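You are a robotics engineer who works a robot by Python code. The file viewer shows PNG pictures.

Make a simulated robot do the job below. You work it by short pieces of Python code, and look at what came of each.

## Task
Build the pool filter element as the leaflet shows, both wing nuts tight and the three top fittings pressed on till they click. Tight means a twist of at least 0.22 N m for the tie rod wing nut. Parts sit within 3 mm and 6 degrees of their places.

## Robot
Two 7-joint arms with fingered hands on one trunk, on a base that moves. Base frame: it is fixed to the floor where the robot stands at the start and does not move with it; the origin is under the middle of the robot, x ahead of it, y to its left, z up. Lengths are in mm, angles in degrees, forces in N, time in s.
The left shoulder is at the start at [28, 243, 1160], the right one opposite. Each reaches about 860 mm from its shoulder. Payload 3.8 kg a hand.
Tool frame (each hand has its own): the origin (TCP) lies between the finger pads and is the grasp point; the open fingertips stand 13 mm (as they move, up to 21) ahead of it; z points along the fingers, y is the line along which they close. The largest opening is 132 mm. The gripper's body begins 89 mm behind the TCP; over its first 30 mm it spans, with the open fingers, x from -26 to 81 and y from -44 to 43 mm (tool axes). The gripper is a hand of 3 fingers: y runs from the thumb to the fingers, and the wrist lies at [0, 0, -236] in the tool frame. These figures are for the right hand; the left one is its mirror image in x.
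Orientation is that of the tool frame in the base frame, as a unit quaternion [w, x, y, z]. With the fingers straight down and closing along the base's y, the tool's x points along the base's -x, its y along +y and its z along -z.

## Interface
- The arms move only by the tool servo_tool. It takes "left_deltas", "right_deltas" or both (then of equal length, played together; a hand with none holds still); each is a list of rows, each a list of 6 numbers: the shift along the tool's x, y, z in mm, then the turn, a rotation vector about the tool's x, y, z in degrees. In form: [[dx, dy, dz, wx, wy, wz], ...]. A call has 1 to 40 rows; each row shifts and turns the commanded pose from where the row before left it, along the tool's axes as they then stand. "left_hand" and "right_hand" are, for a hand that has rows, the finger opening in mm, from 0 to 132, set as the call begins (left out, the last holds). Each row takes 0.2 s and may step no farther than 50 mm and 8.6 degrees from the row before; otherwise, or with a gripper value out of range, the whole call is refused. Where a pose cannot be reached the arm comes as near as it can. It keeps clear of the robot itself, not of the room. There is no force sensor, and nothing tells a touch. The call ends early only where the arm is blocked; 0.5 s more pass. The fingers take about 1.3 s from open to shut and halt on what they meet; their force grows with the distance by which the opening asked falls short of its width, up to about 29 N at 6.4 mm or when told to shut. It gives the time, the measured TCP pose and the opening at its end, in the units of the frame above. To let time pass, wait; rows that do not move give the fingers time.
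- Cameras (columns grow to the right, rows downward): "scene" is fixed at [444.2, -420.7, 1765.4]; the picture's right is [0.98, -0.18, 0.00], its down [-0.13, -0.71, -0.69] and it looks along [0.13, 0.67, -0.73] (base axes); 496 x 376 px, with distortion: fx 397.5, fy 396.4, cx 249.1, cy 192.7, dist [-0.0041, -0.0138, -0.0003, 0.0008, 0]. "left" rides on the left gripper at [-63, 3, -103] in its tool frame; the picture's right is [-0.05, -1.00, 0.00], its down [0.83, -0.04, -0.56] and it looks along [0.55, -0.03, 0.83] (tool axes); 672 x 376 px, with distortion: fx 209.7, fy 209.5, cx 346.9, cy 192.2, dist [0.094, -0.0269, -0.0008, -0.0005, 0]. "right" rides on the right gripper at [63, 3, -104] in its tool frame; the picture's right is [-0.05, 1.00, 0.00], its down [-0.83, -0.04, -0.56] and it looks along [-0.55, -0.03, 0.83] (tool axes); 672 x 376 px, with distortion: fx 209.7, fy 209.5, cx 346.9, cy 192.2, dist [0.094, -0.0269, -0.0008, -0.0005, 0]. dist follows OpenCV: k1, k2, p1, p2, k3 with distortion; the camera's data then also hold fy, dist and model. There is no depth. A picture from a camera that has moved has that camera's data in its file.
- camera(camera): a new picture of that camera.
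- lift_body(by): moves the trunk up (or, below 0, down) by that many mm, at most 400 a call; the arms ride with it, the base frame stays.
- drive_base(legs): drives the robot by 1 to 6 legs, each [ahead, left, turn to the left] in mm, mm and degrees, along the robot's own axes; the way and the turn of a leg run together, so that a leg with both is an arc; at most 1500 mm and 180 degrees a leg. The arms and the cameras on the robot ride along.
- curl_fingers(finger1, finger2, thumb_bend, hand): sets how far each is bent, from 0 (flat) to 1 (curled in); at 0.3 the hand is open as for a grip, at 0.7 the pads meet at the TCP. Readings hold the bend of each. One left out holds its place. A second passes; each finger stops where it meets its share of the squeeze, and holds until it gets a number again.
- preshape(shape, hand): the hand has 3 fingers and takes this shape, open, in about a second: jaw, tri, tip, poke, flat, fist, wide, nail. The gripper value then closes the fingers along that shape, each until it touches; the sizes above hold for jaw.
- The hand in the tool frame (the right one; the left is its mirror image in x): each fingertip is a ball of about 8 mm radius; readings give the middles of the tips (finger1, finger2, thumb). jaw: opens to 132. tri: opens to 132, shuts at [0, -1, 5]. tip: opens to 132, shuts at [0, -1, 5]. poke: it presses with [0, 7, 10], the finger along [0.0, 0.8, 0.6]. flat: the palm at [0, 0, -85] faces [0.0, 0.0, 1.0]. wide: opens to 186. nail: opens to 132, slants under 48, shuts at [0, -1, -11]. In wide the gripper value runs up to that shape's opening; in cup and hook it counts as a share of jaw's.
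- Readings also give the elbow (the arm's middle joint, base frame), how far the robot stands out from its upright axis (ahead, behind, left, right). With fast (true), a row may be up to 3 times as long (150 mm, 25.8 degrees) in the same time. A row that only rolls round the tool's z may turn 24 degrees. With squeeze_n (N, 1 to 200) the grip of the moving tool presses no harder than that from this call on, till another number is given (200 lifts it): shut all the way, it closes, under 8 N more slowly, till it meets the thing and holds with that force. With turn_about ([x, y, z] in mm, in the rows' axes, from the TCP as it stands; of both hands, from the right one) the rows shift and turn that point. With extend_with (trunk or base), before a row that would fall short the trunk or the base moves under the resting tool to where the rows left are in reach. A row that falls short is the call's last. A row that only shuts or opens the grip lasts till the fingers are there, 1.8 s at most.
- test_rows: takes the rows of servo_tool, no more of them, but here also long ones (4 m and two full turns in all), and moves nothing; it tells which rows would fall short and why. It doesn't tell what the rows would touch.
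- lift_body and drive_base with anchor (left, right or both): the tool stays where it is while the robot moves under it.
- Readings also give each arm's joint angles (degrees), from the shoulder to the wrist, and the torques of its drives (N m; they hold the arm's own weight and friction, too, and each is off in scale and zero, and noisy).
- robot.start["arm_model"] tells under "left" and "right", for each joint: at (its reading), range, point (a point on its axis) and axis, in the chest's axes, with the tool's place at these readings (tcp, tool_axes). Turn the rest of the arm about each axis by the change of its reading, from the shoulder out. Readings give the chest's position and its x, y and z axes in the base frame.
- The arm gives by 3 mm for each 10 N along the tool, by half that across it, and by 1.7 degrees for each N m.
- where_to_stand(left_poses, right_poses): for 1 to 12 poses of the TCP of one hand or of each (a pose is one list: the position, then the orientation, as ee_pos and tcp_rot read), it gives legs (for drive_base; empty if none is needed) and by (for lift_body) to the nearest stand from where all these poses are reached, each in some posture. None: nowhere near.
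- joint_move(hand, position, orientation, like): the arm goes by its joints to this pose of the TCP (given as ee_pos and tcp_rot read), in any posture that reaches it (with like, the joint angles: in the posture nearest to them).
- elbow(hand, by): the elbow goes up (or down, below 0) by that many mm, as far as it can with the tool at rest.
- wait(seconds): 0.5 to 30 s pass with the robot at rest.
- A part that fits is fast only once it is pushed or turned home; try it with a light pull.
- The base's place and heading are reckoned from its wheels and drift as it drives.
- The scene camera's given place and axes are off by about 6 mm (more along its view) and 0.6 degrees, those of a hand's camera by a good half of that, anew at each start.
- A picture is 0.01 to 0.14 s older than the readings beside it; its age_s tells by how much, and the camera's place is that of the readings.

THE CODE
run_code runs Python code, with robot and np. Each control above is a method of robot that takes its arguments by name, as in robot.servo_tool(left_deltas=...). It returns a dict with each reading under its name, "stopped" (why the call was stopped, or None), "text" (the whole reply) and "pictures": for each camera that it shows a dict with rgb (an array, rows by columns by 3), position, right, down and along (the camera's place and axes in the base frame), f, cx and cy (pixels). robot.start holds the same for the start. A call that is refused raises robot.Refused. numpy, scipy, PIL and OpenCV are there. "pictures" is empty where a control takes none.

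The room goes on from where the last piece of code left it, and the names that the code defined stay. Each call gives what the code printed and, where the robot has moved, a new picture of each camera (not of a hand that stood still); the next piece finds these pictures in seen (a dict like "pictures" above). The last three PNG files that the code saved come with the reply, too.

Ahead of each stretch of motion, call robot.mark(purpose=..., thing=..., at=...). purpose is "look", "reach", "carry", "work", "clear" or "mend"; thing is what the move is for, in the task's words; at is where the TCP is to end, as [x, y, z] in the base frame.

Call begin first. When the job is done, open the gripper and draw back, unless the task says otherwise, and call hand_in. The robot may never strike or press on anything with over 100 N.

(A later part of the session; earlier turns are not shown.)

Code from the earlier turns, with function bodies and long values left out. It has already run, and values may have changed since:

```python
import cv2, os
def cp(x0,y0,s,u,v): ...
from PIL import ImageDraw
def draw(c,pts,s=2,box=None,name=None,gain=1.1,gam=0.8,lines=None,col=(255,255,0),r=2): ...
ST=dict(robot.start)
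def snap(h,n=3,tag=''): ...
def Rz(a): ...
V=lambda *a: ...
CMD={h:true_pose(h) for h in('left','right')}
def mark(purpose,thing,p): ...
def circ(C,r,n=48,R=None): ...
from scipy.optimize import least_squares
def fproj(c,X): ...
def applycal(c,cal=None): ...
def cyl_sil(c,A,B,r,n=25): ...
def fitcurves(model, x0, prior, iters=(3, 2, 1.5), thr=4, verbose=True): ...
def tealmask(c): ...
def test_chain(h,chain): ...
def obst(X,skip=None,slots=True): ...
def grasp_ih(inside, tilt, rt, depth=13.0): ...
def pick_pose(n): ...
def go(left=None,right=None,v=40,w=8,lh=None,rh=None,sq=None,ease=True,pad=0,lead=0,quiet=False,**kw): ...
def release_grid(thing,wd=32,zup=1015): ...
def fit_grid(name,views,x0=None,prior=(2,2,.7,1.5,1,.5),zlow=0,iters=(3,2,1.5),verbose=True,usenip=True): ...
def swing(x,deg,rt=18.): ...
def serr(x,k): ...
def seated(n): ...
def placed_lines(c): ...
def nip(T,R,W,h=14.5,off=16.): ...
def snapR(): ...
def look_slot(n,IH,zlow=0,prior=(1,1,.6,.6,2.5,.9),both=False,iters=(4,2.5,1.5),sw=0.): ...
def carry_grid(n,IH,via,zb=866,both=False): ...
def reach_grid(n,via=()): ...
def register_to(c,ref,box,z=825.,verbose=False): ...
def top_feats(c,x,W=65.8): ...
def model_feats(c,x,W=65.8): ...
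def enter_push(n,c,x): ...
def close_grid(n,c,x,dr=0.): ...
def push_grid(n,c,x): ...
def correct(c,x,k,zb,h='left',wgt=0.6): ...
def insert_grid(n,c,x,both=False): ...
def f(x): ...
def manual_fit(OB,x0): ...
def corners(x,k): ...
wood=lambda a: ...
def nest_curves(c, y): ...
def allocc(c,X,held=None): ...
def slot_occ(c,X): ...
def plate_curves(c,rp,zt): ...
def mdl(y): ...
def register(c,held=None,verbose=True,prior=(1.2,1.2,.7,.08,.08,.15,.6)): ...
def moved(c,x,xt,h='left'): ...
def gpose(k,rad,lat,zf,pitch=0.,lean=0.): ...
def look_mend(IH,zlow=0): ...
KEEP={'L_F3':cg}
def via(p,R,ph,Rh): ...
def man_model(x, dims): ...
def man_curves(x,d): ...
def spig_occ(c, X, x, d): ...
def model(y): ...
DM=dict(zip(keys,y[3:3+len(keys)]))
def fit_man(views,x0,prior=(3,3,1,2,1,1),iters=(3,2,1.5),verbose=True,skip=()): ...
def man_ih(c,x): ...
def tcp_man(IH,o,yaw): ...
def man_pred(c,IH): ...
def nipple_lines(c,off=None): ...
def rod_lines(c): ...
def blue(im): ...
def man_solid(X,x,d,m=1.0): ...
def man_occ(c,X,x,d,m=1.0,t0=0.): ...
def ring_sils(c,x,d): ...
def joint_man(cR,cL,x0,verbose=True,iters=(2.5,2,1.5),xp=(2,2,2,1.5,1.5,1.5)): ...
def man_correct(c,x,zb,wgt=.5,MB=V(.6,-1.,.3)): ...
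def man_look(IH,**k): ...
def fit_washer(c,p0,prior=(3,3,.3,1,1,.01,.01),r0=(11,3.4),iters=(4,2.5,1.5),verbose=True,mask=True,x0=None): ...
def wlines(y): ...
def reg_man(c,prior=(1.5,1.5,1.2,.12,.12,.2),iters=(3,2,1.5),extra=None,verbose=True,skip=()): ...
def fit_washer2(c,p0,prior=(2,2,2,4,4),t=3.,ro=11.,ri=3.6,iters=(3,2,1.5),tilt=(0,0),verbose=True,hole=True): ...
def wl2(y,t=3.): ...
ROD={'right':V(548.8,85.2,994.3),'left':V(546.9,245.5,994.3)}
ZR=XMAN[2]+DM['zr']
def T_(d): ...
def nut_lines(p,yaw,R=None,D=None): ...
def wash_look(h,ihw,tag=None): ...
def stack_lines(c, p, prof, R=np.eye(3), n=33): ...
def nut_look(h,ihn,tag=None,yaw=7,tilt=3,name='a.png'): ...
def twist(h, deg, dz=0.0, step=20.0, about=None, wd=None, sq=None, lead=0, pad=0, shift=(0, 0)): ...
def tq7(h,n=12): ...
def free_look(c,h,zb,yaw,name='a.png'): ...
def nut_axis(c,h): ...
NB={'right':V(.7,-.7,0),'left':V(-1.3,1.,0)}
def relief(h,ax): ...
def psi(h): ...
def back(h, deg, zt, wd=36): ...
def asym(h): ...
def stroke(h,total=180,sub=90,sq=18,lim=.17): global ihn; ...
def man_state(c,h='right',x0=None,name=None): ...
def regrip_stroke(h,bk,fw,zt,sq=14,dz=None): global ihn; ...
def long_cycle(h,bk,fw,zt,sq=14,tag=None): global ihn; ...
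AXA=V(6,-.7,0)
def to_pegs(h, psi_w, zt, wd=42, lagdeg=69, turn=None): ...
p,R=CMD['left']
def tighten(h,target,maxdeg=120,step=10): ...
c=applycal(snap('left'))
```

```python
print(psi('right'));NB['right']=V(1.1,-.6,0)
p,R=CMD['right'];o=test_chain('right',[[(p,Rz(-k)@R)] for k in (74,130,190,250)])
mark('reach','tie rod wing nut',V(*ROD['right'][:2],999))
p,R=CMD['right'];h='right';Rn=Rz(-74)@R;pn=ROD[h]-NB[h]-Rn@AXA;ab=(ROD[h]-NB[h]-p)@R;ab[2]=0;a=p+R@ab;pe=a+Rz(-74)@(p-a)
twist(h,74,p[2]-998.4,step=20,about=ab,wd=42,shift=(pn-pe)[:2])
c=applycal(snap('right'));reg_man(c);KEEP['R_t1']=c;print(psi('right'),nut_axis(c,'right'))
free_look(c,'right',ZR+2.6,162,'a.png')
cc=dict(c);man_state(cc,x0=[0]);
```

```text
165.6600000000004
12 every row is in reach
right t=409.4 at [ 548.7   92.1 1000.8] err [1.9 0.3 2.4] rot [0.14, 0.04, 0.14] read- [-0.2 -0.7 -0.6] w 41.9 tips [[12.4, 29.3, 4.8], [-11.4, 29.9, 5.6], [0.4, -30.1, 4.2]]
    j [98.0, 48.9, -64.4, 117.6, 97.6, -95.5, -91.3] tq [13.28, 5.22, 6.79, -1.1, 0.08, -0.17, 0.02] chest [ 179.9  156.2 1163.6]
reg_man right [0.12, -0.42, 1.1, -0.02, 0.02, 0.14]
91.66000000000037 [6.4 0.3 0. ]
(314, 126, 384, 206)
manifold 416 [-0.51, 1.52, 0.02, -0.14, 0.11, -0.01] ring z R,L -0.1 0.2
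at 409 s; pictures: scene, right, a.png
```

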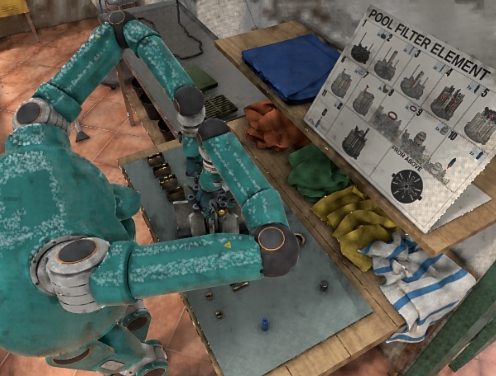

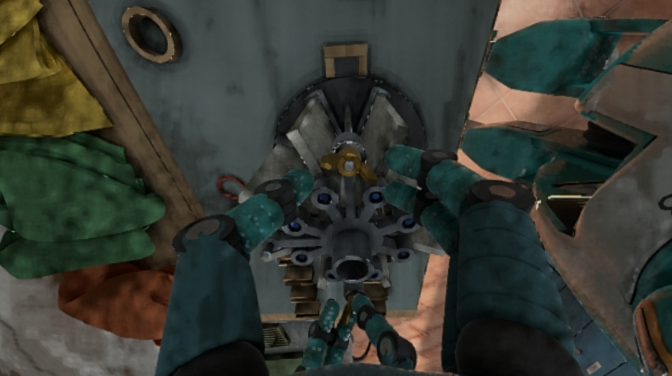

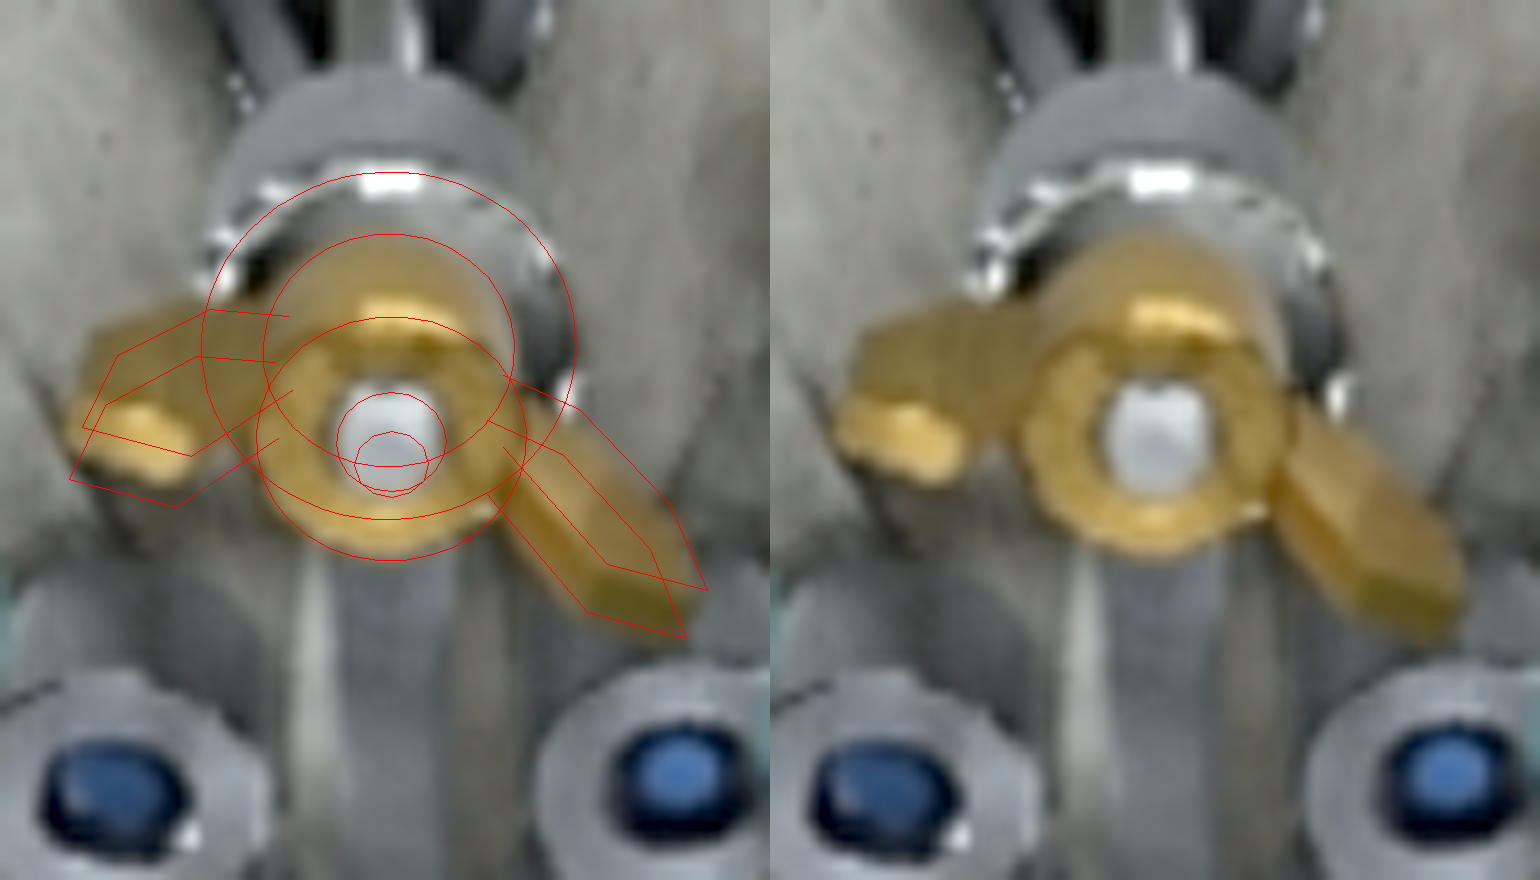

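```python
p,R=CMD['right']
go(right=[(p+R@V(.4,.8,1.6),R)],rh=14,sq=20,v=3,pad=3)
c=applycal(snap('right'));reg_man(c);KEEP['R_t2']=c;print(nut_axis(c,'right'));free_look(c,'right',ZR+2.6,158,'b.png')
def tighten(h,target,maxdeg=120,step=16,fine=8):
    sg=1 if h=='right' else -1;done=0;H=[]
    while done<maxdeg:
        twist(h,step,step/360,step=8,about=AXA);done+=step
        t=sg*ST[h+'_joint torques'][6];H.append((done,t))
        if t>=target or ST.get('stopped'): break
        if t>target-.08: step=min(step,fine)
    print(H);return H
mark('work','tie rod wing nut',CMD['right'][0])
H=tighten('right',.42,96)
c=applycal(snap('right'));reg_man(c);KEEP['R_t3']=c;print(psi('right'),nut_axis(c,'right'))
free_look(c,'right',ZR+2.6,psi('right')+78,'a.png');print(ST['left_joint torques'])
```

```text
right t=410.6 at [547.2  90.7 999.1] err [ 1.1 -0.6  2.3] rot [0.2, -0.05, 0.15] read- [0.  0.7 1.4] w 14.9 tips [[12.4, 12.4, 3.5], [-11.9, 13.8, 4.5], [-0.7, -10.7, 2.5]]
    j [97.9, 49.0, -64.4, 117.9, 97.4, -95.4, -91.2] tq [12.97, 4.51, 6.29, -1.38, 0.17, -0.29, 0.02] chest [ 179.9  156.2 1163.6]
reg_man right [0.28, -0.34, 1.98, 0.01, 0.03, -0.14]
[ 5.2 -1.2  0. ]
(311, 129, 381, 209)
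right t=411.5 at [549.9  90.6 999.4] err [ 2.2 -0.7  2.6] rot [0.13, -0.15, 0.26] read- [-0.8  0.6  0.2] w 12.4 tips [[12.4, 12.4, 3.5], [-11.9, 13.4, 5.4], [0.9, -12.5, 3.1]]
    j [98.2, 49.1, -64.8, 117.6, 97.5, -95.1, -75.6] tq [12.61, 5.08, 6.41, -1.53, 0.07, -0.24, 0.09] chest [ 179.8  156.1 1163.6]
right t=412.4 at [551.1  91.5 999.5] err [1.8 0.6 2.8] rot [0.05, -0.33, 0.51] read- [ 0.  -1.   0.7] w 12.1 tips [[12.0, 13.4, 4.7], [-12.1, 14.0, 5.0], [0.9, -12.5, 3.1]]
    j [98.8, 49.5, -66.2, 117.2, 97.7, -94.0, -60.4] tq [11.79, 4.62, 5.78, -1.77, -0.12, -0.36, 0.11] chest [ 178.   156.1 1164.4]
right t=413.1 at [ 552.4   91.1 1000. ] err [1.6 1.  3.4] rot [-0.08, -0.09, 0.24] read- [-0.2 -0.7 -0. ] w 12.2 tips [[12.0, 12.3, 5.4], [-11.6, 15.6, 4.4], [0.9, -12.5, 3.1]]
    j [99.2, 49.6, -66.6, 116.9, 98.0, -93.9, -44.5] tq [12.91, 4.92, 6.22, -1.04, 0.2, -0.16, 0.19] chest [ 178.3  156.  1164.3]
right t=413.8 at [553.3  88.7 998.9] err [ 1.4 -0.1  2.3] rot [-0.06, 0.06, 0.34] read- [ 0.7 -0.4  0.8] w 13.1 tips [[12.0, 12.8, 4.8], [-11.6, 15.6, 4.4], [0.4, -12.8, 3.2]]
    j [99.4, 49.9, -67.0, 116.8, 98.2, -93.6, -29.0] tq [12.57, 4.21, 5.85, -1.54, 0.19, -0.37, 0.17] chest [ 178.2  156.  1164.3]
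right t=414.7 at [554.1  87.5 999.2] err [1.4 0.3 2.6] rot [-0.18, 0.1, 0.37] read- [-0.1  0.1 -0.9] w 14.1 tips [[12.7, 13.0, 4.0], [-11.6, 15.6, 4.4], [0.4, -12.8, 3.2]]
    j [99.7, 50.2, -67.4, 116.6, 98.5, -93.3, -13.4] tq [12.89, 5.29, 6.51, -1.53, 0.11, -0.28, 0.19] chest [ 178.3  156.  1164.3]
right t=415.6 at [ 553.9   85.5 1000.1] err [ 0.9 -0.1  3.6] rot [0.03, 0.06, 0.3] read- [ 0.9  0.8 -1.6] w 13.0 tips [[12.3, 13.4, 5.1], [-11.6, 15.8, 4.4], [0.4, -12.8, 3.2]]
    j [101.2, 51.2, -68.9, 117.0, 99.4, -91.9, 2.3] tq [12.31, 5.21, 6.13, -1.04, 0.41, -0.4, 0.23] chest [ 179.9  155.4 1163.9]
[(16, 0.09), (32, 0.11), (48, 0.19), (64, 0.17), (80, 0.19), (96, 0.23)]
reg_man right [1.16, 0.36, 0.65, -0.08, -0.03, 0.03]
-4.339999999999613 [ 6.2 -1.1  0. ]
(311, 128, 381, 208)
[12.29, 2.86, 3.97, -0.67, 0.36, 0.57, -0.21]
at 416 s; pictures: scene, right, b.png, a.png
```

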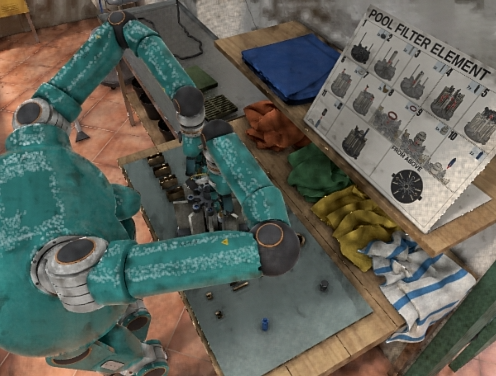

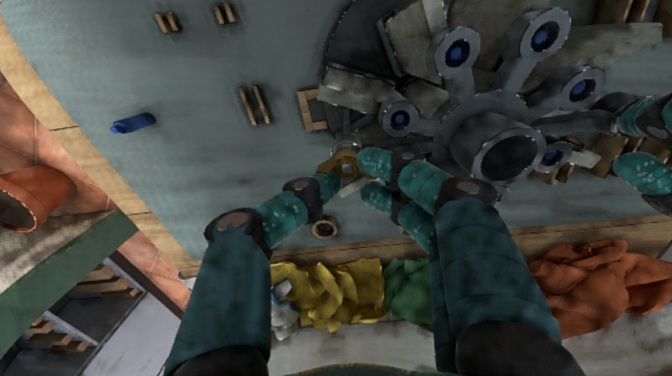

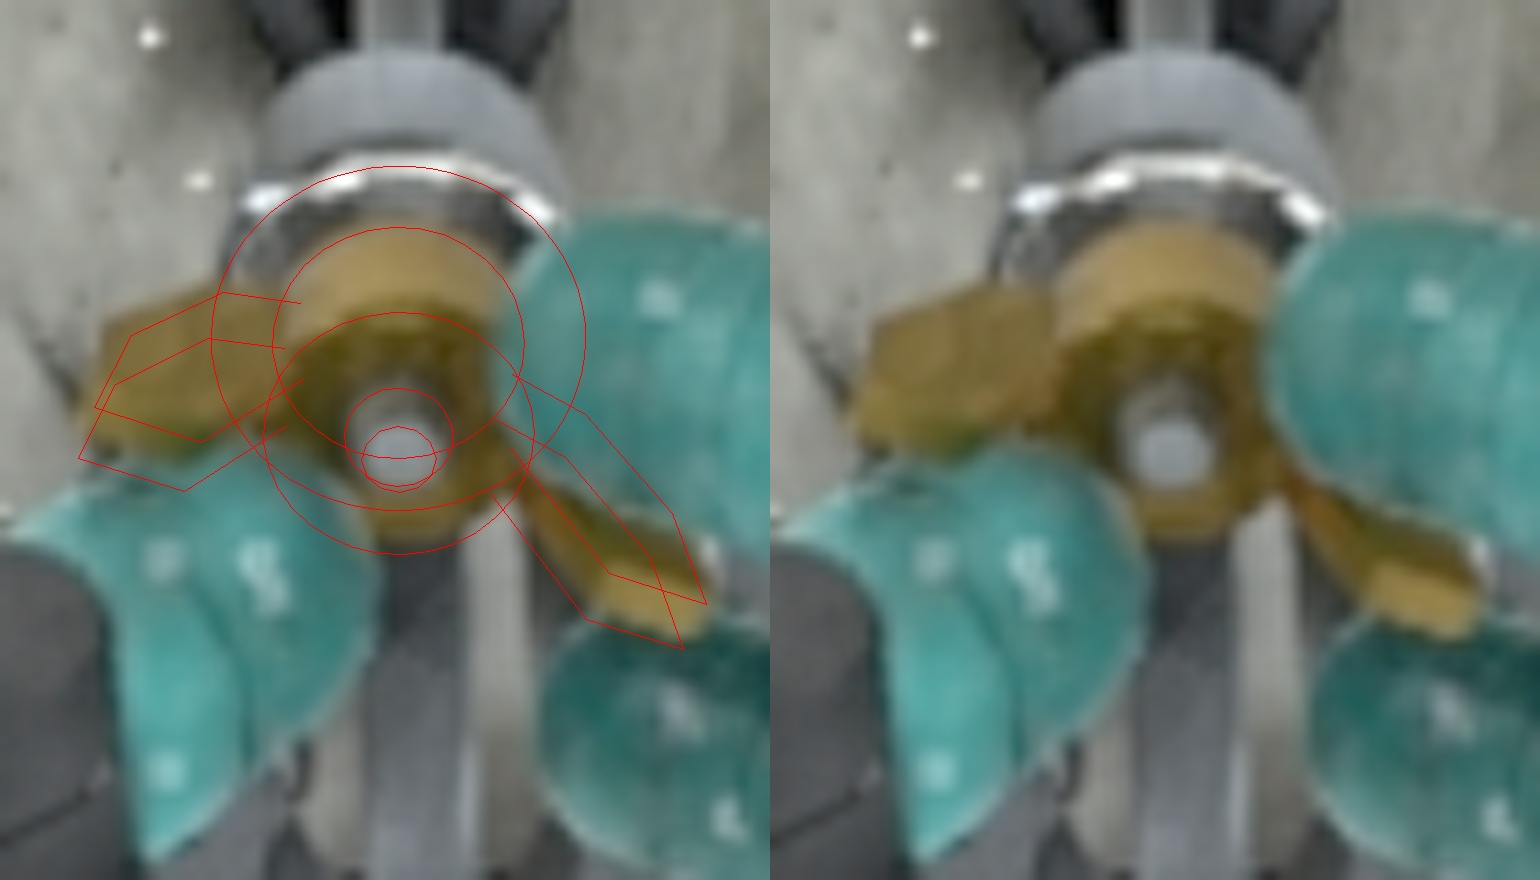

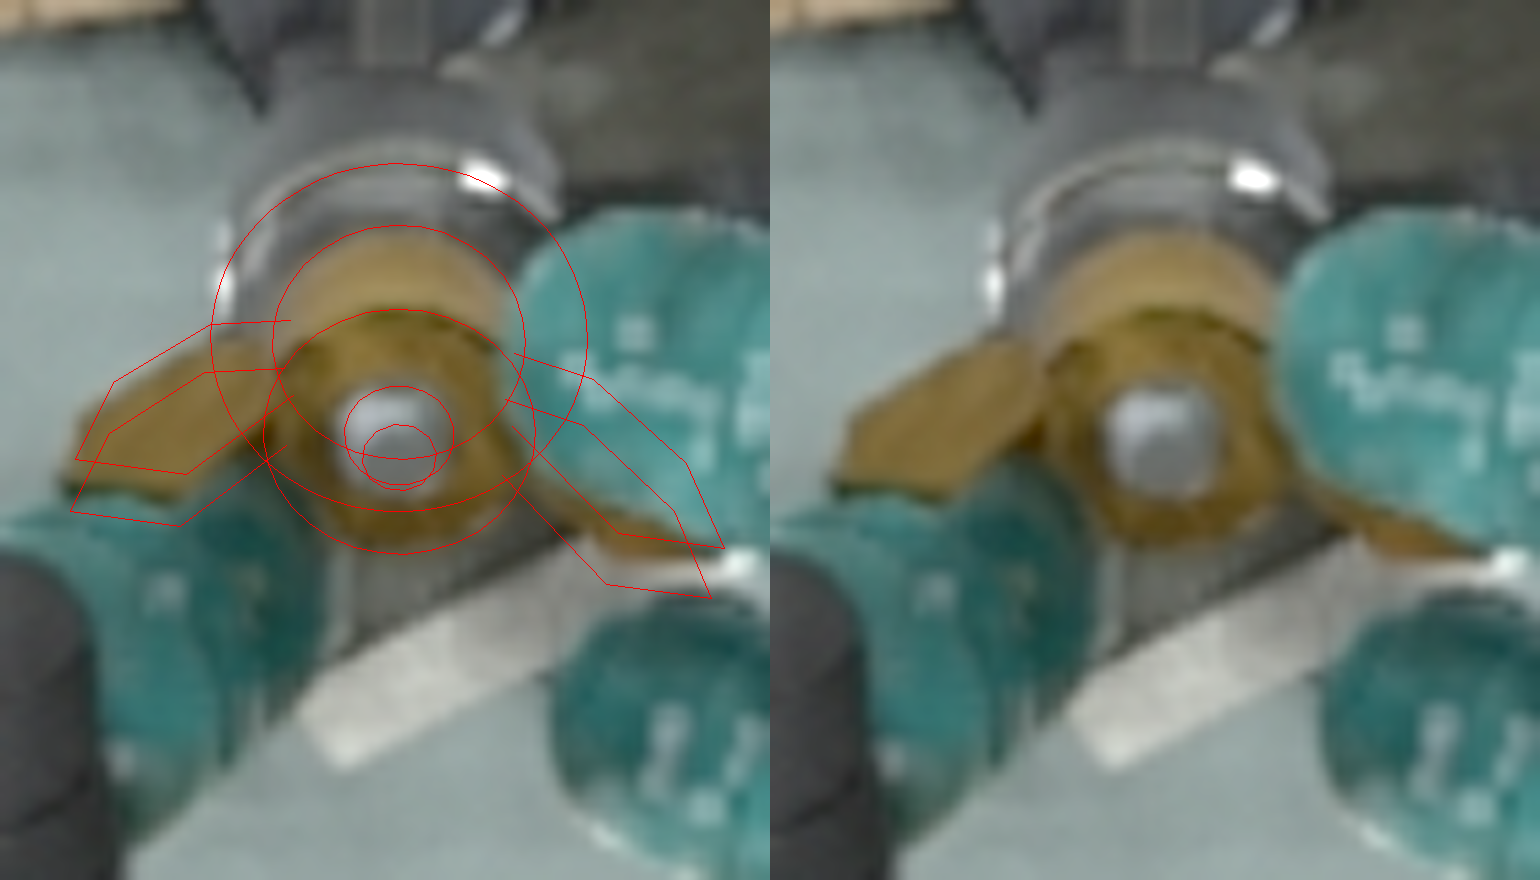

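```python
mark('work','tie rod wing nut',CMD['right'][0])
H=tighten('right',.40,maxdeg=112)
print(psi('right'))
cR=snap('right');applycal(cR)
free_look(cR,'right',ZR+2.6,psi('right')+69,'a.png')
```

```text
right t=416.4 at [554.2  83.6 998.1] err [ 1.4 -0.3  1.6] rot [-0.04, 0.34, 0.34] read- [ 0.9 -0.8  1.1] w 14.4 tips [[12.5, 13.5, 4.2], [-11.6, 15.8, 4.4], [0.4, -12.8, 3.2]]
    j [101.5, 51.7, -69.4, 117.2, 99.7, -91.5, 18.0] tq [12.11, 5.11, 6.56, -1.43, 0.47, -0.23, 0.32] chest [ 179.8  155.4 1163.9]
right t=417.1 at [554.3  82.  998.9] err [ 2.2 -0.4  2.5] rot [-0.14, 0.08, 0.79] read- [-0.2  1.1  1. ] w 14.4 tips [[11.6, 13.6, 3.5], [-11.6, 15.8, 4.4], [0.4, -12.8, 3.2]]
    j [102.0, 52.0, -69.9, 117.5, 99.8, -91.2, 33.8] tq [12.26, 3.67, 6.62, -1.5, 0.67, 0.19, 0.43] chest [ 179.9  155.2 1163.9]
[(16, 0.32), (32, 0.43)]
-36.339999999999606
(312, 129, 382, 209)
at 417 s; pictures: scene, right, a.png
```

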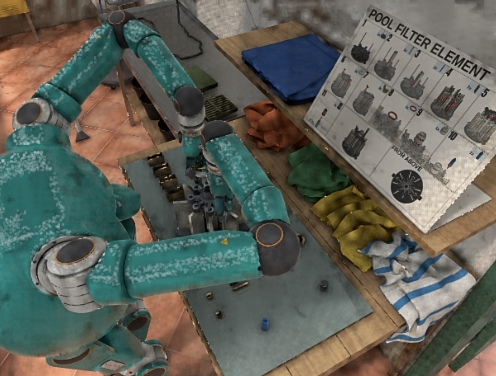

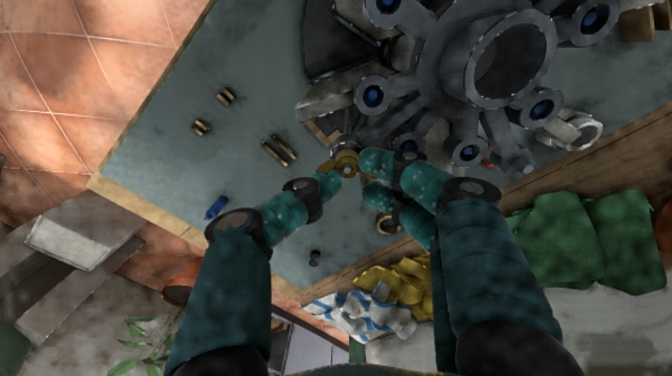

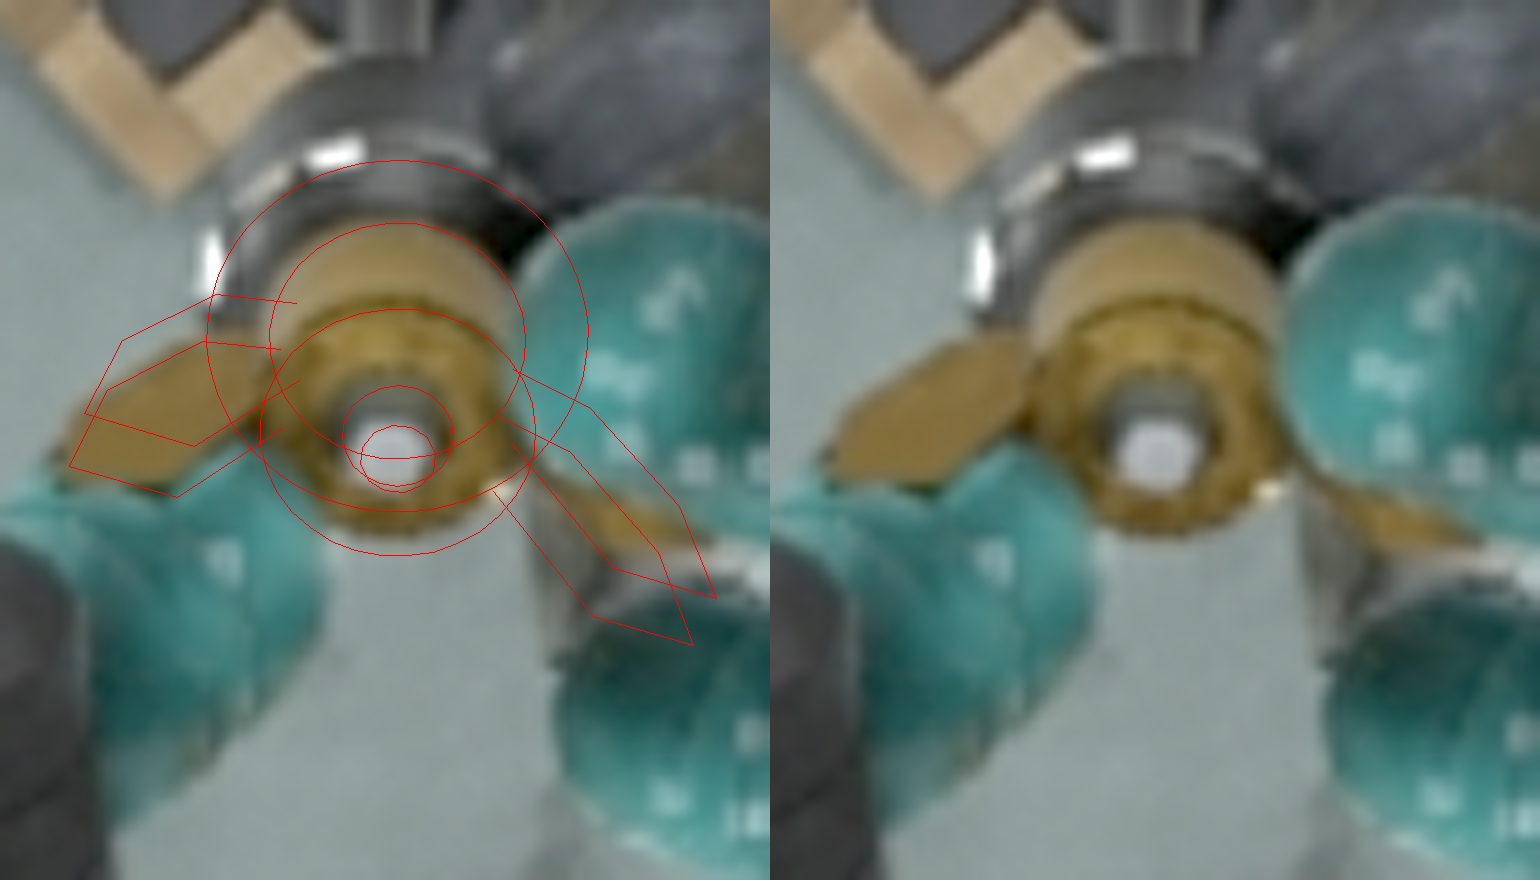

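```python
KEEP['R_t1']=cR
TR1=np.array(ST['right_joint torques'])
mark('work','tie rod wing nut',CMD['left'][0])
cL0=snap('left');applycal(cL0);KEEP['L_t0']=cL0
H=tighten('left',.42,maxdeg=96)
print(psi('left'))
cL=snap('left');applycal(cL);KEEP['L_t1']=cL
free_look(cL,'left',ZR+2.6,psi('left')+69,'a.png')
print(ST['right_joint torques'])
```

```text
left t=417.8 at [550.  241.4 998.4] err [ 0.5  3.  -2. ] rot [0.31, 0.06, 0.79] read- [ 0.1 -1.2  0.2] w 12.9 tips [[-12.5, 15.7, 5.3], [12.2, 13.7, 4.9], [-0.3, -15.1, 4.2]]
    j [118.5, 56.3, -90.7, 119.5, -72.8, 75.6, -67.0] tq [12.71, 3.28, 4.76, -0.51, 0.07, 0.61, -0.53] chest [ 179.9  155.2 1163.9]
[(16, 0.53)]
-61.99999999999997
(319, 139, 389, 219)
[12.31, 3.65, 6.45, -1.12, 0.65, 0.14, 0.42]
at 418 s; pictures: scene, left, a.png
```

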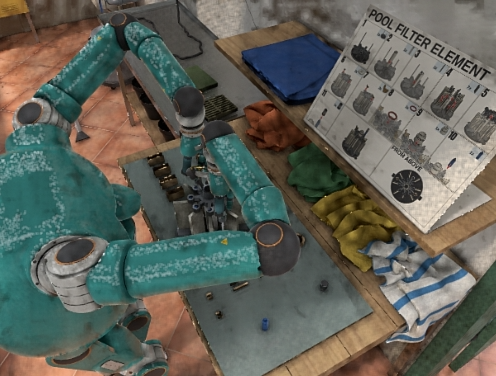

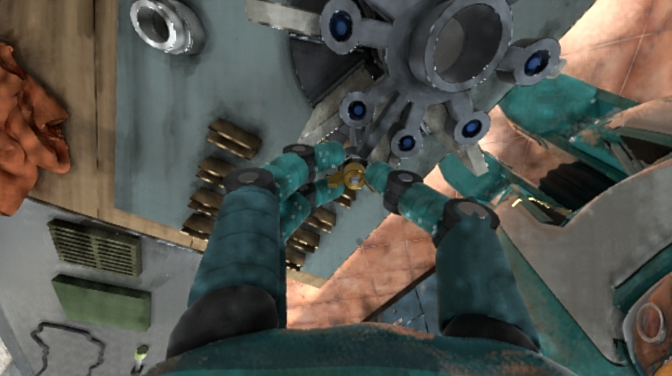

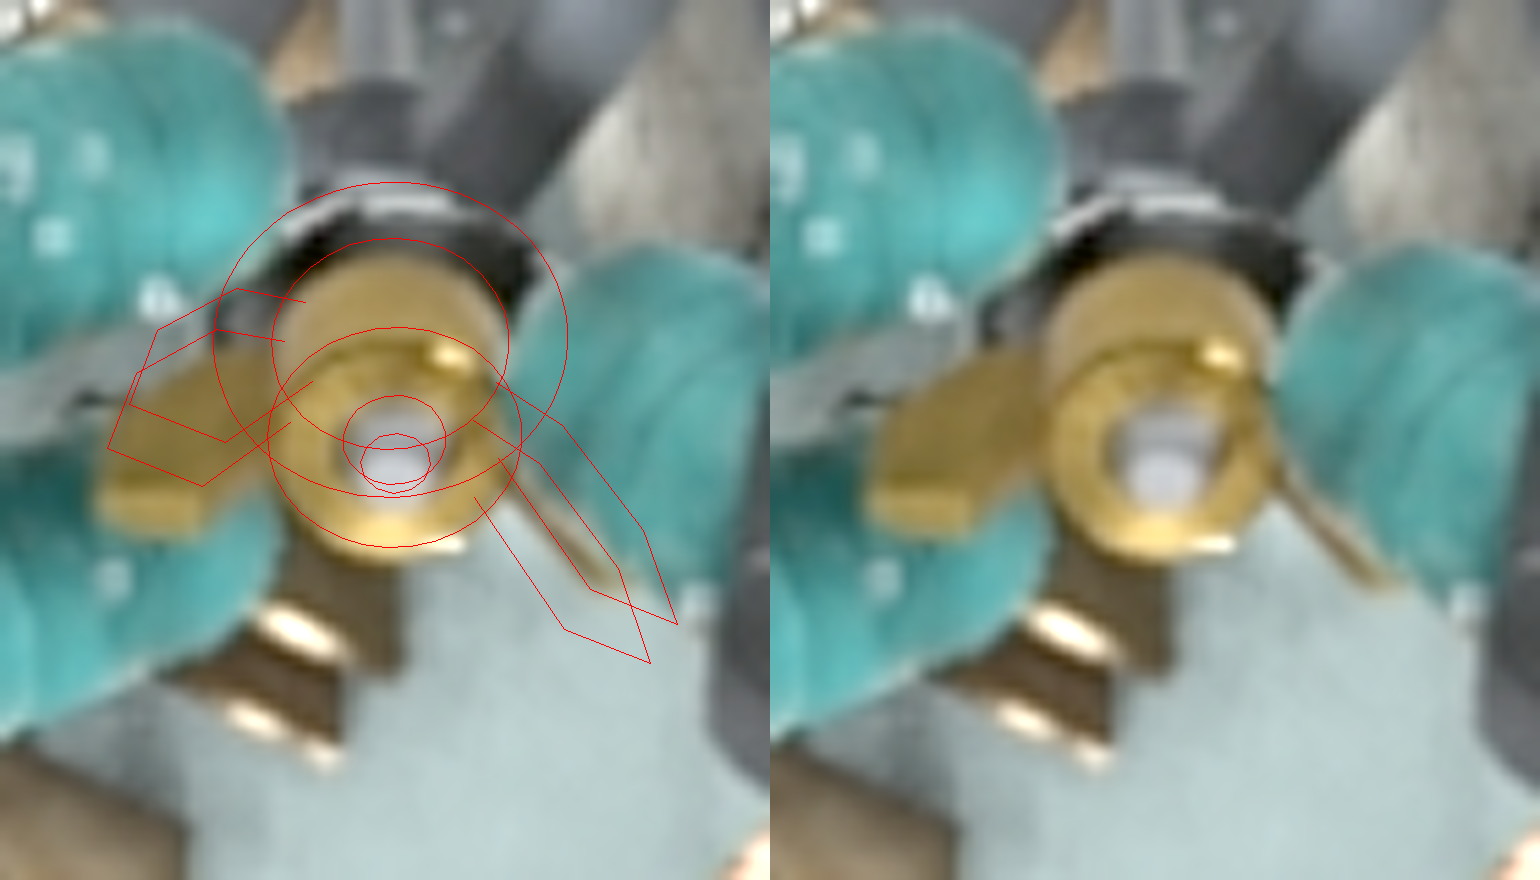

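```python
cR=snap('right');applycal(cR);KEEP['R_t2']=cR
x=man_state(cR,x0=[0]); x=man_state(cL,x0=[0])
def rect(c,p0,z,half=25,s=14,gain=1.6,gam=.7):
    g=np.arange(-half,half,1/s);Xg,Yg=np.meshgrid(-g,-g,indexing='ij')
    P=np.stack([p0[0]+Xg.ravel(),p0[1]+Yg.ravel(),np.full(Xg.size,z)],1)
    uv=fproj(c,P).astype(np.float32)
    im=cv2.remap(c['rgb'],uv[:,0].reshape(Xg.shape),uv[:,1].reshape(Xg.shape),cv2.INTER_CUBIC)
    return (np.clip((im/255.*gain),0,1)**gam*255).astype(np.uint8)
import cv2
from PIL import Image
ims=[rect(KEEP['L_t0'],ROD['left'],995,25,10),rect(KEEP['L_t1'],ROD['left'],995,25,10),rect(cR,ROD['right'],995,25,10)]
Image.fromarray(np.hstack(ims)).save('a.png')
print(DM)
print(list(KEEP.keys()))
```

```text
manifold 190 [-0.84, 0.41, 0.09, 0.04, -0.06, -0.08] ring z R,L 0.2 0.0
manifold 208 [-2.37, 2.89, -0.3, -0.33, 0.26, 0.2] ring z R,L -0.7 0.1
{'zs': np.float64(16.779708231417104), 'zr': np.float64(16.696995478094827), 'rs': np.float64(50.092471376327076), 'rr': np.float64(80.22775293318372), 'ros': np.float64(10.245271496831503), 'rhs': np.float64(5.3004367799425225), 'ror': np.float64(10.672165230511899), 'rhr': np.float64(3.611379144130909), 'zsp': np.float64(45.01847702708509), 'rsp': np.float64(15.653120081942815), 'rsi': np.float64(11.981775859183953)}
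['L_F3', 'L_slot5', 'L_slot5b', 'R_park', 'L_park0', 'R_man0', 'R_man1', 'R_man2', 'R_man3', 'L_man3', 'R_man4', 'R_man5', 'L_man5', 'R_man6', 'L_man6', 'R_w1a', 'R_w1b', 'R_w1c', 'R_w1d', 'R_w1e', 'R_w1f', 'R_w1g', 'R_w1h', 'R_n1a', 'L_w2a', 'L_w2b', 'L_w2c', 'L_w2e', 'L_w2f', 'L_w2g', 'L_w2h', 'L_w2i', 'L_w2j', 'L_w2k', 'L_w2l', 'L_n2a', 'R_n1b', 'R_n1c', 'R_n1d', 'R_n1e', 'R_n1f', 'R_n1g', 'R_n1h', 'R_n1i', 'R_n1j', 'R_n1k', 'R_n1l', 'R_n1m', 'R_n1n', 'R_n1o', 'R_n1p', 'R_n1q', 'R_n1r', 'R_n1s', 'R_n1t', 'R_n1u', 'R_n1v0', 'R_n1v1', 'R_n1w', 'R_n1x', 'R_n1y', 'L_n2b', 'L_n2c', 'L_n2d', 'L_n2e', 'L_n2f', 'L_n2g', 'L_n2h', 'L_c1f', 'L_n2i', 'L_c2f', 'L_n2j', 'L_c3f', 'L_n2k', 'L_c4f', 'L_n2l', 'L_n2m', 'L_n2n', 'L_n2o', 'R_t1', 'R_t2', 'R_t3', 'L_t0', 'L_t1']
at 418 s; pictures: a.png
```

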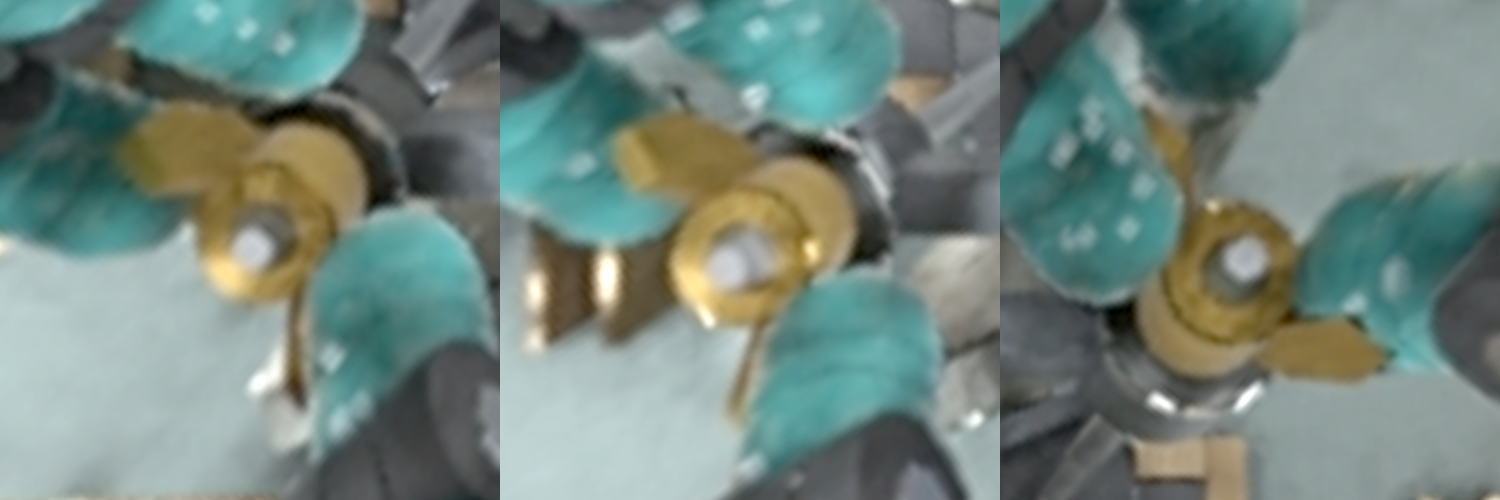

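```python
def showat(keys,p,half=40,s=6,name='a.png',gain=1.3,gam=.8,lines=None,cols=4):
    ims=[]
    for k in keys:
        c=KEEP[k] if isinstance(k,str) else k
        u=fproj(c,np.array(p,float)).ravel()
        d=np.linalg.norm(np.array(p)-c['position']) if 'position' in c else 0
        x0=int(np.clip(u[0]-half,0,c['rgb'].shape[1]-2*half));y0=int(np.clip(u[1]-half,0,c['rgb'].shape[0]-2*half))
        I=draw(c,None,s,(x0,y0,x0+2*half,y0+2*half),None,gain,gam,lines=(lines(c) if lines else None),col=(0,255,0))
        ImageDraw.Draw(I).text((4,4),f"{k if isinstance(k,str) else ''} {x0},{y0} d={d:.0f}",fill=(255,255,0));ims.append(np.array(I))
    while len(ims)%cols and len(ims)>cols: ims.append(ims[0]*0)
    Image.fromarray(np.vstack([np.hstack(ims[i:i+cols]) for i in range(0,len(ims),cols)])).save(name)
print(KEEP['L_t1'].keys())
def visible(p,maxd=330):
    out=[]
    for k,c in KEEP.items():
        try:
            pos=c['p'] if 'p' in c else c['position']
            u=fproj(c,np.array(p,float)).ravel()
            d=np.linalg.norm(np.array(p)-pos)
            if 20<u[0]<652 and 15<u[1]<360 and d<maxd and tealmask(c)[int(u[1]),int(u[0])]: out.append((round(d),k,u.round().tolist(),np.round(pos).tolist()))
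        except Exception as e: print(k,e);break
    return sorted(out)
for r in visible((743.6,273.8,835))[:30]: print(r)
print()
for r in visible((735.7,206,812))[:20]: print(r)
print()
for r in visible((624,166,985))[:30]: print(r)
```

```text
dict_keys(['position', 'right', 'down', 'along', 'f', 'cx', 'cy', 'fy', 'dist', 'model', 'age_s', 'rgb', 'name', 'tag', 't', 'tcp', 'R', 'joints', 'raw', 'id', 'tool', 'Rm', 'dv', 'tm'])
(181, 'L_n2d', [337.0, 277.0], [734.0, 423.0, 937.0])
(183, 'L_n2c', [335.0, 279.0], [735.0, 425.0, 936.0])
(222, 'L_n2a', [375.0, 230.0], [707.0, 426.0, 993.0])
(224, 'L_n2b', [375.0, 231.0], [707.0, 427.0, 994.0])
(317, 'L_F3', [639.0, 39.0], [679.0, 487.0, 1060.0])
(327, 'L_t1', [165.0, 22.0], [585.0, 191.0, 1109.0])

(250, 'L_n2d', [324.0, 297.0], [734.0, 423.0, 937.0])
(252, 'L_n2c', [323.0, 297.0], [735.0, 425.0, 936.0])
(286, 'L_n2a', [360.0, 256.0], [707.0, 426.0, 993.0])
(288, 'L_n2b', [360.0, 256.0], [707.0, 427.0, 994.0])

(153, 'R_n1j', [137.0, 89.0], [611.0, 66.0, 1101.0])
(153, 'R_n1y', [134.0, 80.0], [608.0, 69.0, 1102.0])
(156, 'R_n1g', [143.0, 93.0], [609.0, 66.0, 1104.0])
(158, 'R_n1f', [147.0, 92.0], [608.0, 66.0, 1106.0])
(158, 'R_n1x', [141.0, 101.0], [608.0, 62.0, 1103.0])
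(161, 'R_n1e', [153.0, 90.0], [608.0, 67.0, 1110.0])
(162, 'L_n2n', [552.0, 87.0], [611.0, 270.0, 1109.0])
(164, 'L_n2m', [554.0, 91.0], [612.0, 273.0, 1109.0])
(170, 'L_n2l', [165.0, 151.0], [509.0, 199.0, 1105.0])
(170, 'R_n1d', [170.0, 87.0], [608.0, 66.0, 1122.0])
(174, 'R_t1', [529.0, 173.0], [504.0, 121.0, 1103.0])
(175, 'R_t2', [526.0, 174.0], [504.0, 122.0, 1104.0])
(179, 'R_man5', [354.0, 254.0], [486.0, 159.0, 1098.0])
(180, 'L_c4f', [531.0, 180.0], [588.0, 295.0, 1104.0])
(185, 'R_man4', [353.0, 246.0], [485.0, 160.0, 1107.0])
(186, 'L_n2i', [208.0, 214.0], [492.0, 218.0, 1105.0])
(186, 'L_n2j', [205.0, 214.0], [492.0, 219.0, 1104.0])
(186, 'L_n2k', [204.0, 215.0], [490.0, 221.0, 1102.0])
(190, 'L_n2h', [212.0, 215.0], [488.0, 218.0, 1108.0])
(201, 'R_n1v0', [425.0, 267.0], [487.0, 73.0, 1099.0])
(202, 'R_n1v1', [409.0, 274.0], [490.0, 65.0, 1098.0])
(204, 'L_w2k', [446.0, 264.0], [535.0, 309.0, 1100.0])
(207, 'R_man6', [351.0, 220.0], [486.0, 161.0, 1140.0])
(207, 'R_n1m', [396.0, 275.0], [492.0, 57.0, 1102.0])
(207, 'R_n1p', [384.0, 278.0], [496.0, 51.0, 1100.0])
(209, 'R_man3', [352.0, 219.0], [486.0, 166.0, 1142.0])
(209, 'R_n1h', [365.0, 277.0], [501.0, 44.0, 1103.0])
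(209, 'R_n1s', [345.0, 281.0], [508.0, 36.0, 1100.0])
(211, 'L_w2j', [443.0, 253.0], [533.0, 309.0, 1110.0])
(222, 'L_w2l', [430.0, 238.0], [537.0, 311.0, 1129.0])
at 418 s; pictures: none, as the robot has not moved
```

```python
showat(['L_n2d','L_n2c','L_n2b','L_F3','L_t1','L_w2l'],(741,255,830),36,7,'a.png',1.0,1.0,cols=3)
showat(['R_n1y','R_n1j','L_n2n','L_n2l','R_t2','R_man5','L_c4f','L_n2k'],(624,166,983),20,10,'b.png',1.7,.7,cols=4)
```

```text
at 418 s; pictures: a.png, b.png
```

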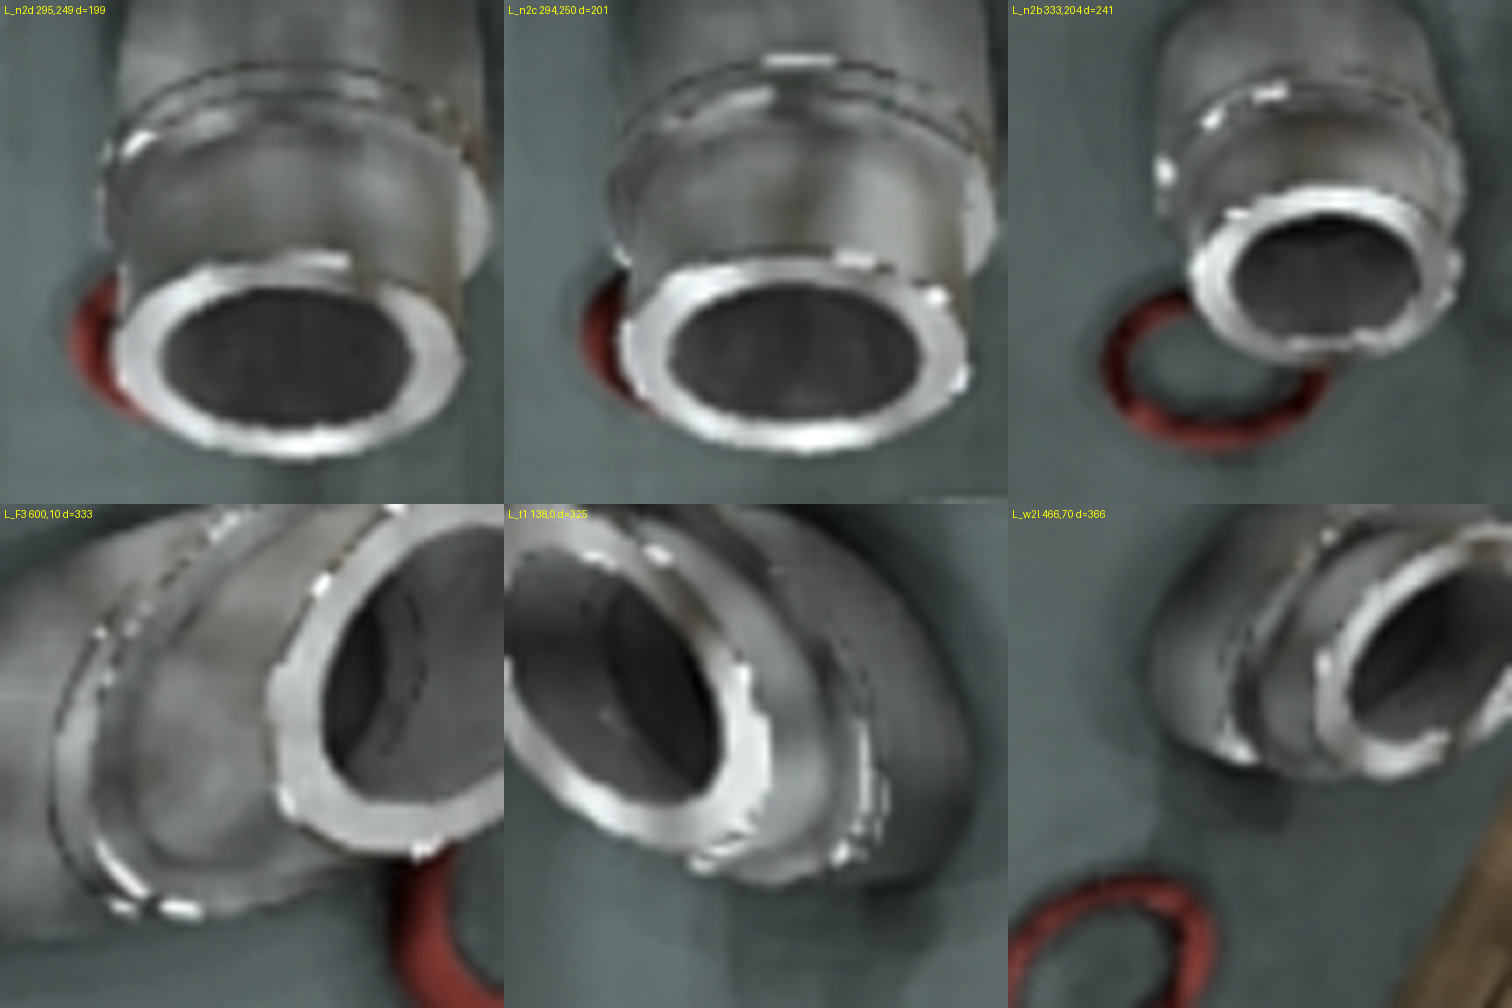

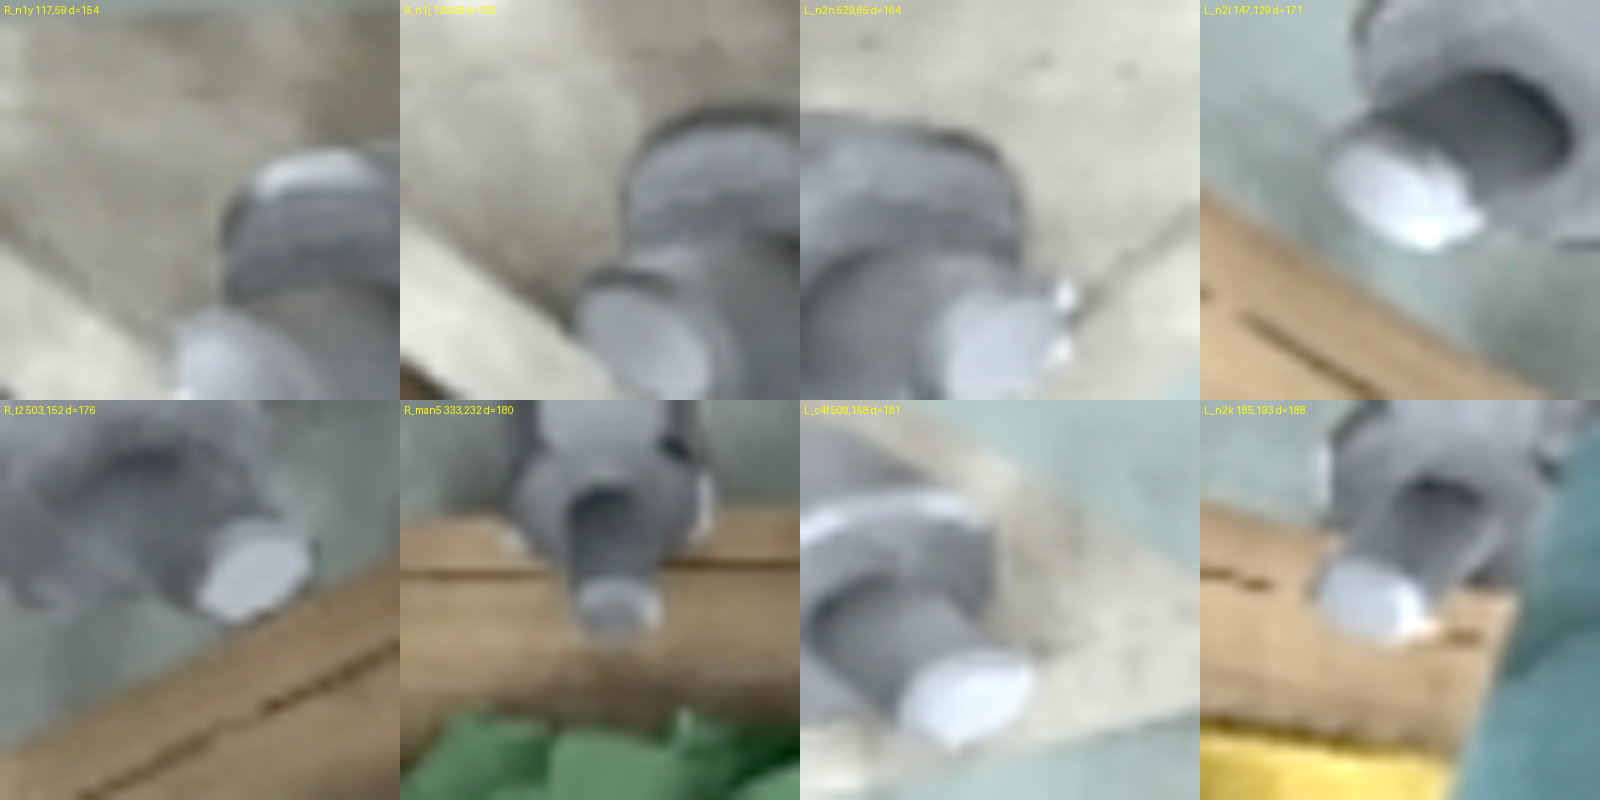

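```python
ks=['L_n2n','L_n2l','R_t2','L_c4f','L_n2k','R_n1y']
for k in ks: reg_man(KEEP[k])
obs=[(KEEP['L_n2n'],cp(529,65,10,1005-800,355)),(KEEP['L_n2l'],cp(147,129,10,1400-1200,195)),(KEEP['R_t2'],cp(503,152,10,255,570-400)),(KEEP['L_c4f'],cp(508,158,10,965-800,695-400)),(KEEP['L_n2k'],cp(185,193,10,1372-1200,600-400))]
def trif(obs,p0):
    so=least_squares(lambda p:np.concatenate([fproj(c,p).ravel()-np.array(u) for c,u in obs]),p0);print(np.round(so.x,2),np.round(so.fun,2));return so.x
NT=trif(obs,[624,166,989])
```

```text
reg_man left [0.53, 0.97, 1.12, 0.04, 0.09, -0.08]
reg_man left [0.07, 0.35, 2.18, -0.03, 0.0, 0.07]
reg_man right [0.08, 0.42, 1.26, 0.04, 0.07, -0.03]
reg_man left [-0.88, 0.8, 0.02, 0.0, 0.12, 0.21]
reg_man left [-0.29, -0.7, 0.19, -0.03, 0.02, -0.14]
reg_man right [0.63, 0.24, 1.8, -0.04, 0.04, -0.32]
[618.4 166.2 988.4] [-1.3 -0.7 -0.8 -0.5  0.1  0.1  0.3  0.6 -0.1  0.6]
at 418 s; pictures: none, as the robot has not moved
```

```python
ks=['L_n2n','L_n2l','R_t2','L_c4f','L_n2k','R_n1y','L_w2k','R_n1h']
for k in ks[-2:]: reg_man(KEEP[k])
def nipm(x):
    p=V(x[0],x[1],x[2]);out=[]
    for k in ks[:6]:
        c=KEEP[k];out.append((c,circ(p,x[3],25),dict(tang=.6,thr=3)))
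        for L in cyl_sil(c,p-V(0,0,9),p-V(0,0,2),x[4],8): out.append((c,L,dict(tang=.8,thr=3)))
    return out
xn=fitcurves(nipm,[618.4,166.2,988.4,3.2,3.6],[2,2,2,1,1],iters=(2,1.5,1.2))
NIP=V(*xn[:3])
showat(ks,NIP-V(0,0,6),20,10,'b.png',1.7,.7,cols=4,lines=lambda c:stack_lines(c,V(NIP[0],NIP[1],0),[(ZR,NIP[2],xn[4])])+[circ(NIP,xn[3]),circ(V(NIP[0],NIP[1],ZR),8)])
OUT=V(743.6,273.8,810);OUTP=[(0,26,22.5),(26,43.5,18)]
showat(['L_n2d','L_n2b','L_F3','L_t1','L_w2l','L_w2j'],OUT+V(0,0,22),50,5,'a.png',1.0,.9,cols=3,lines=lambda c:stack_lines(c,OUT,OUTP)+[circ(OUT+V(0,0,43.5),13)])
```

```text
reg_man left [-0.95, 1.65, 0.95, -0.04, 0.06, 0.04]
reg_man right [0.02, 1.22, 1.66, 0.08, 0.01, 0.0]
[618.42, 165.93, 988.0, 3.51, 3.51] +- [0.05, 0.06, 0.08, 0.05, 0.05] [(0, 16, -0.23, 0.45), (1, 6, 0.45, 0.7), (2, 7, 0.12, 0.14), (3, 18, 0.19, 0.25), (4, 8, -0.09, 0.22), (5, 5, 0.3, 0.33), (6, 12, -0.2, 0.21), (7, 3, 0.16, 0.36), (8, 3, -0.02, 0.03), (9, 20, 0.05, 0.15), (10, 8, -0.07, 0.11), (11, 7, 0.03, 0.28), (12, 22, -0.03, 0.24), (13, 5, -0.01, 0.65), (14, 7, -0.15, 0.23), (15, 19, -0.0, 0.24), (16, 8, 0.09, 0.33), (17, 7, -0.07, 0.12)]
at 418 s; pictures: b.png, a.png
```

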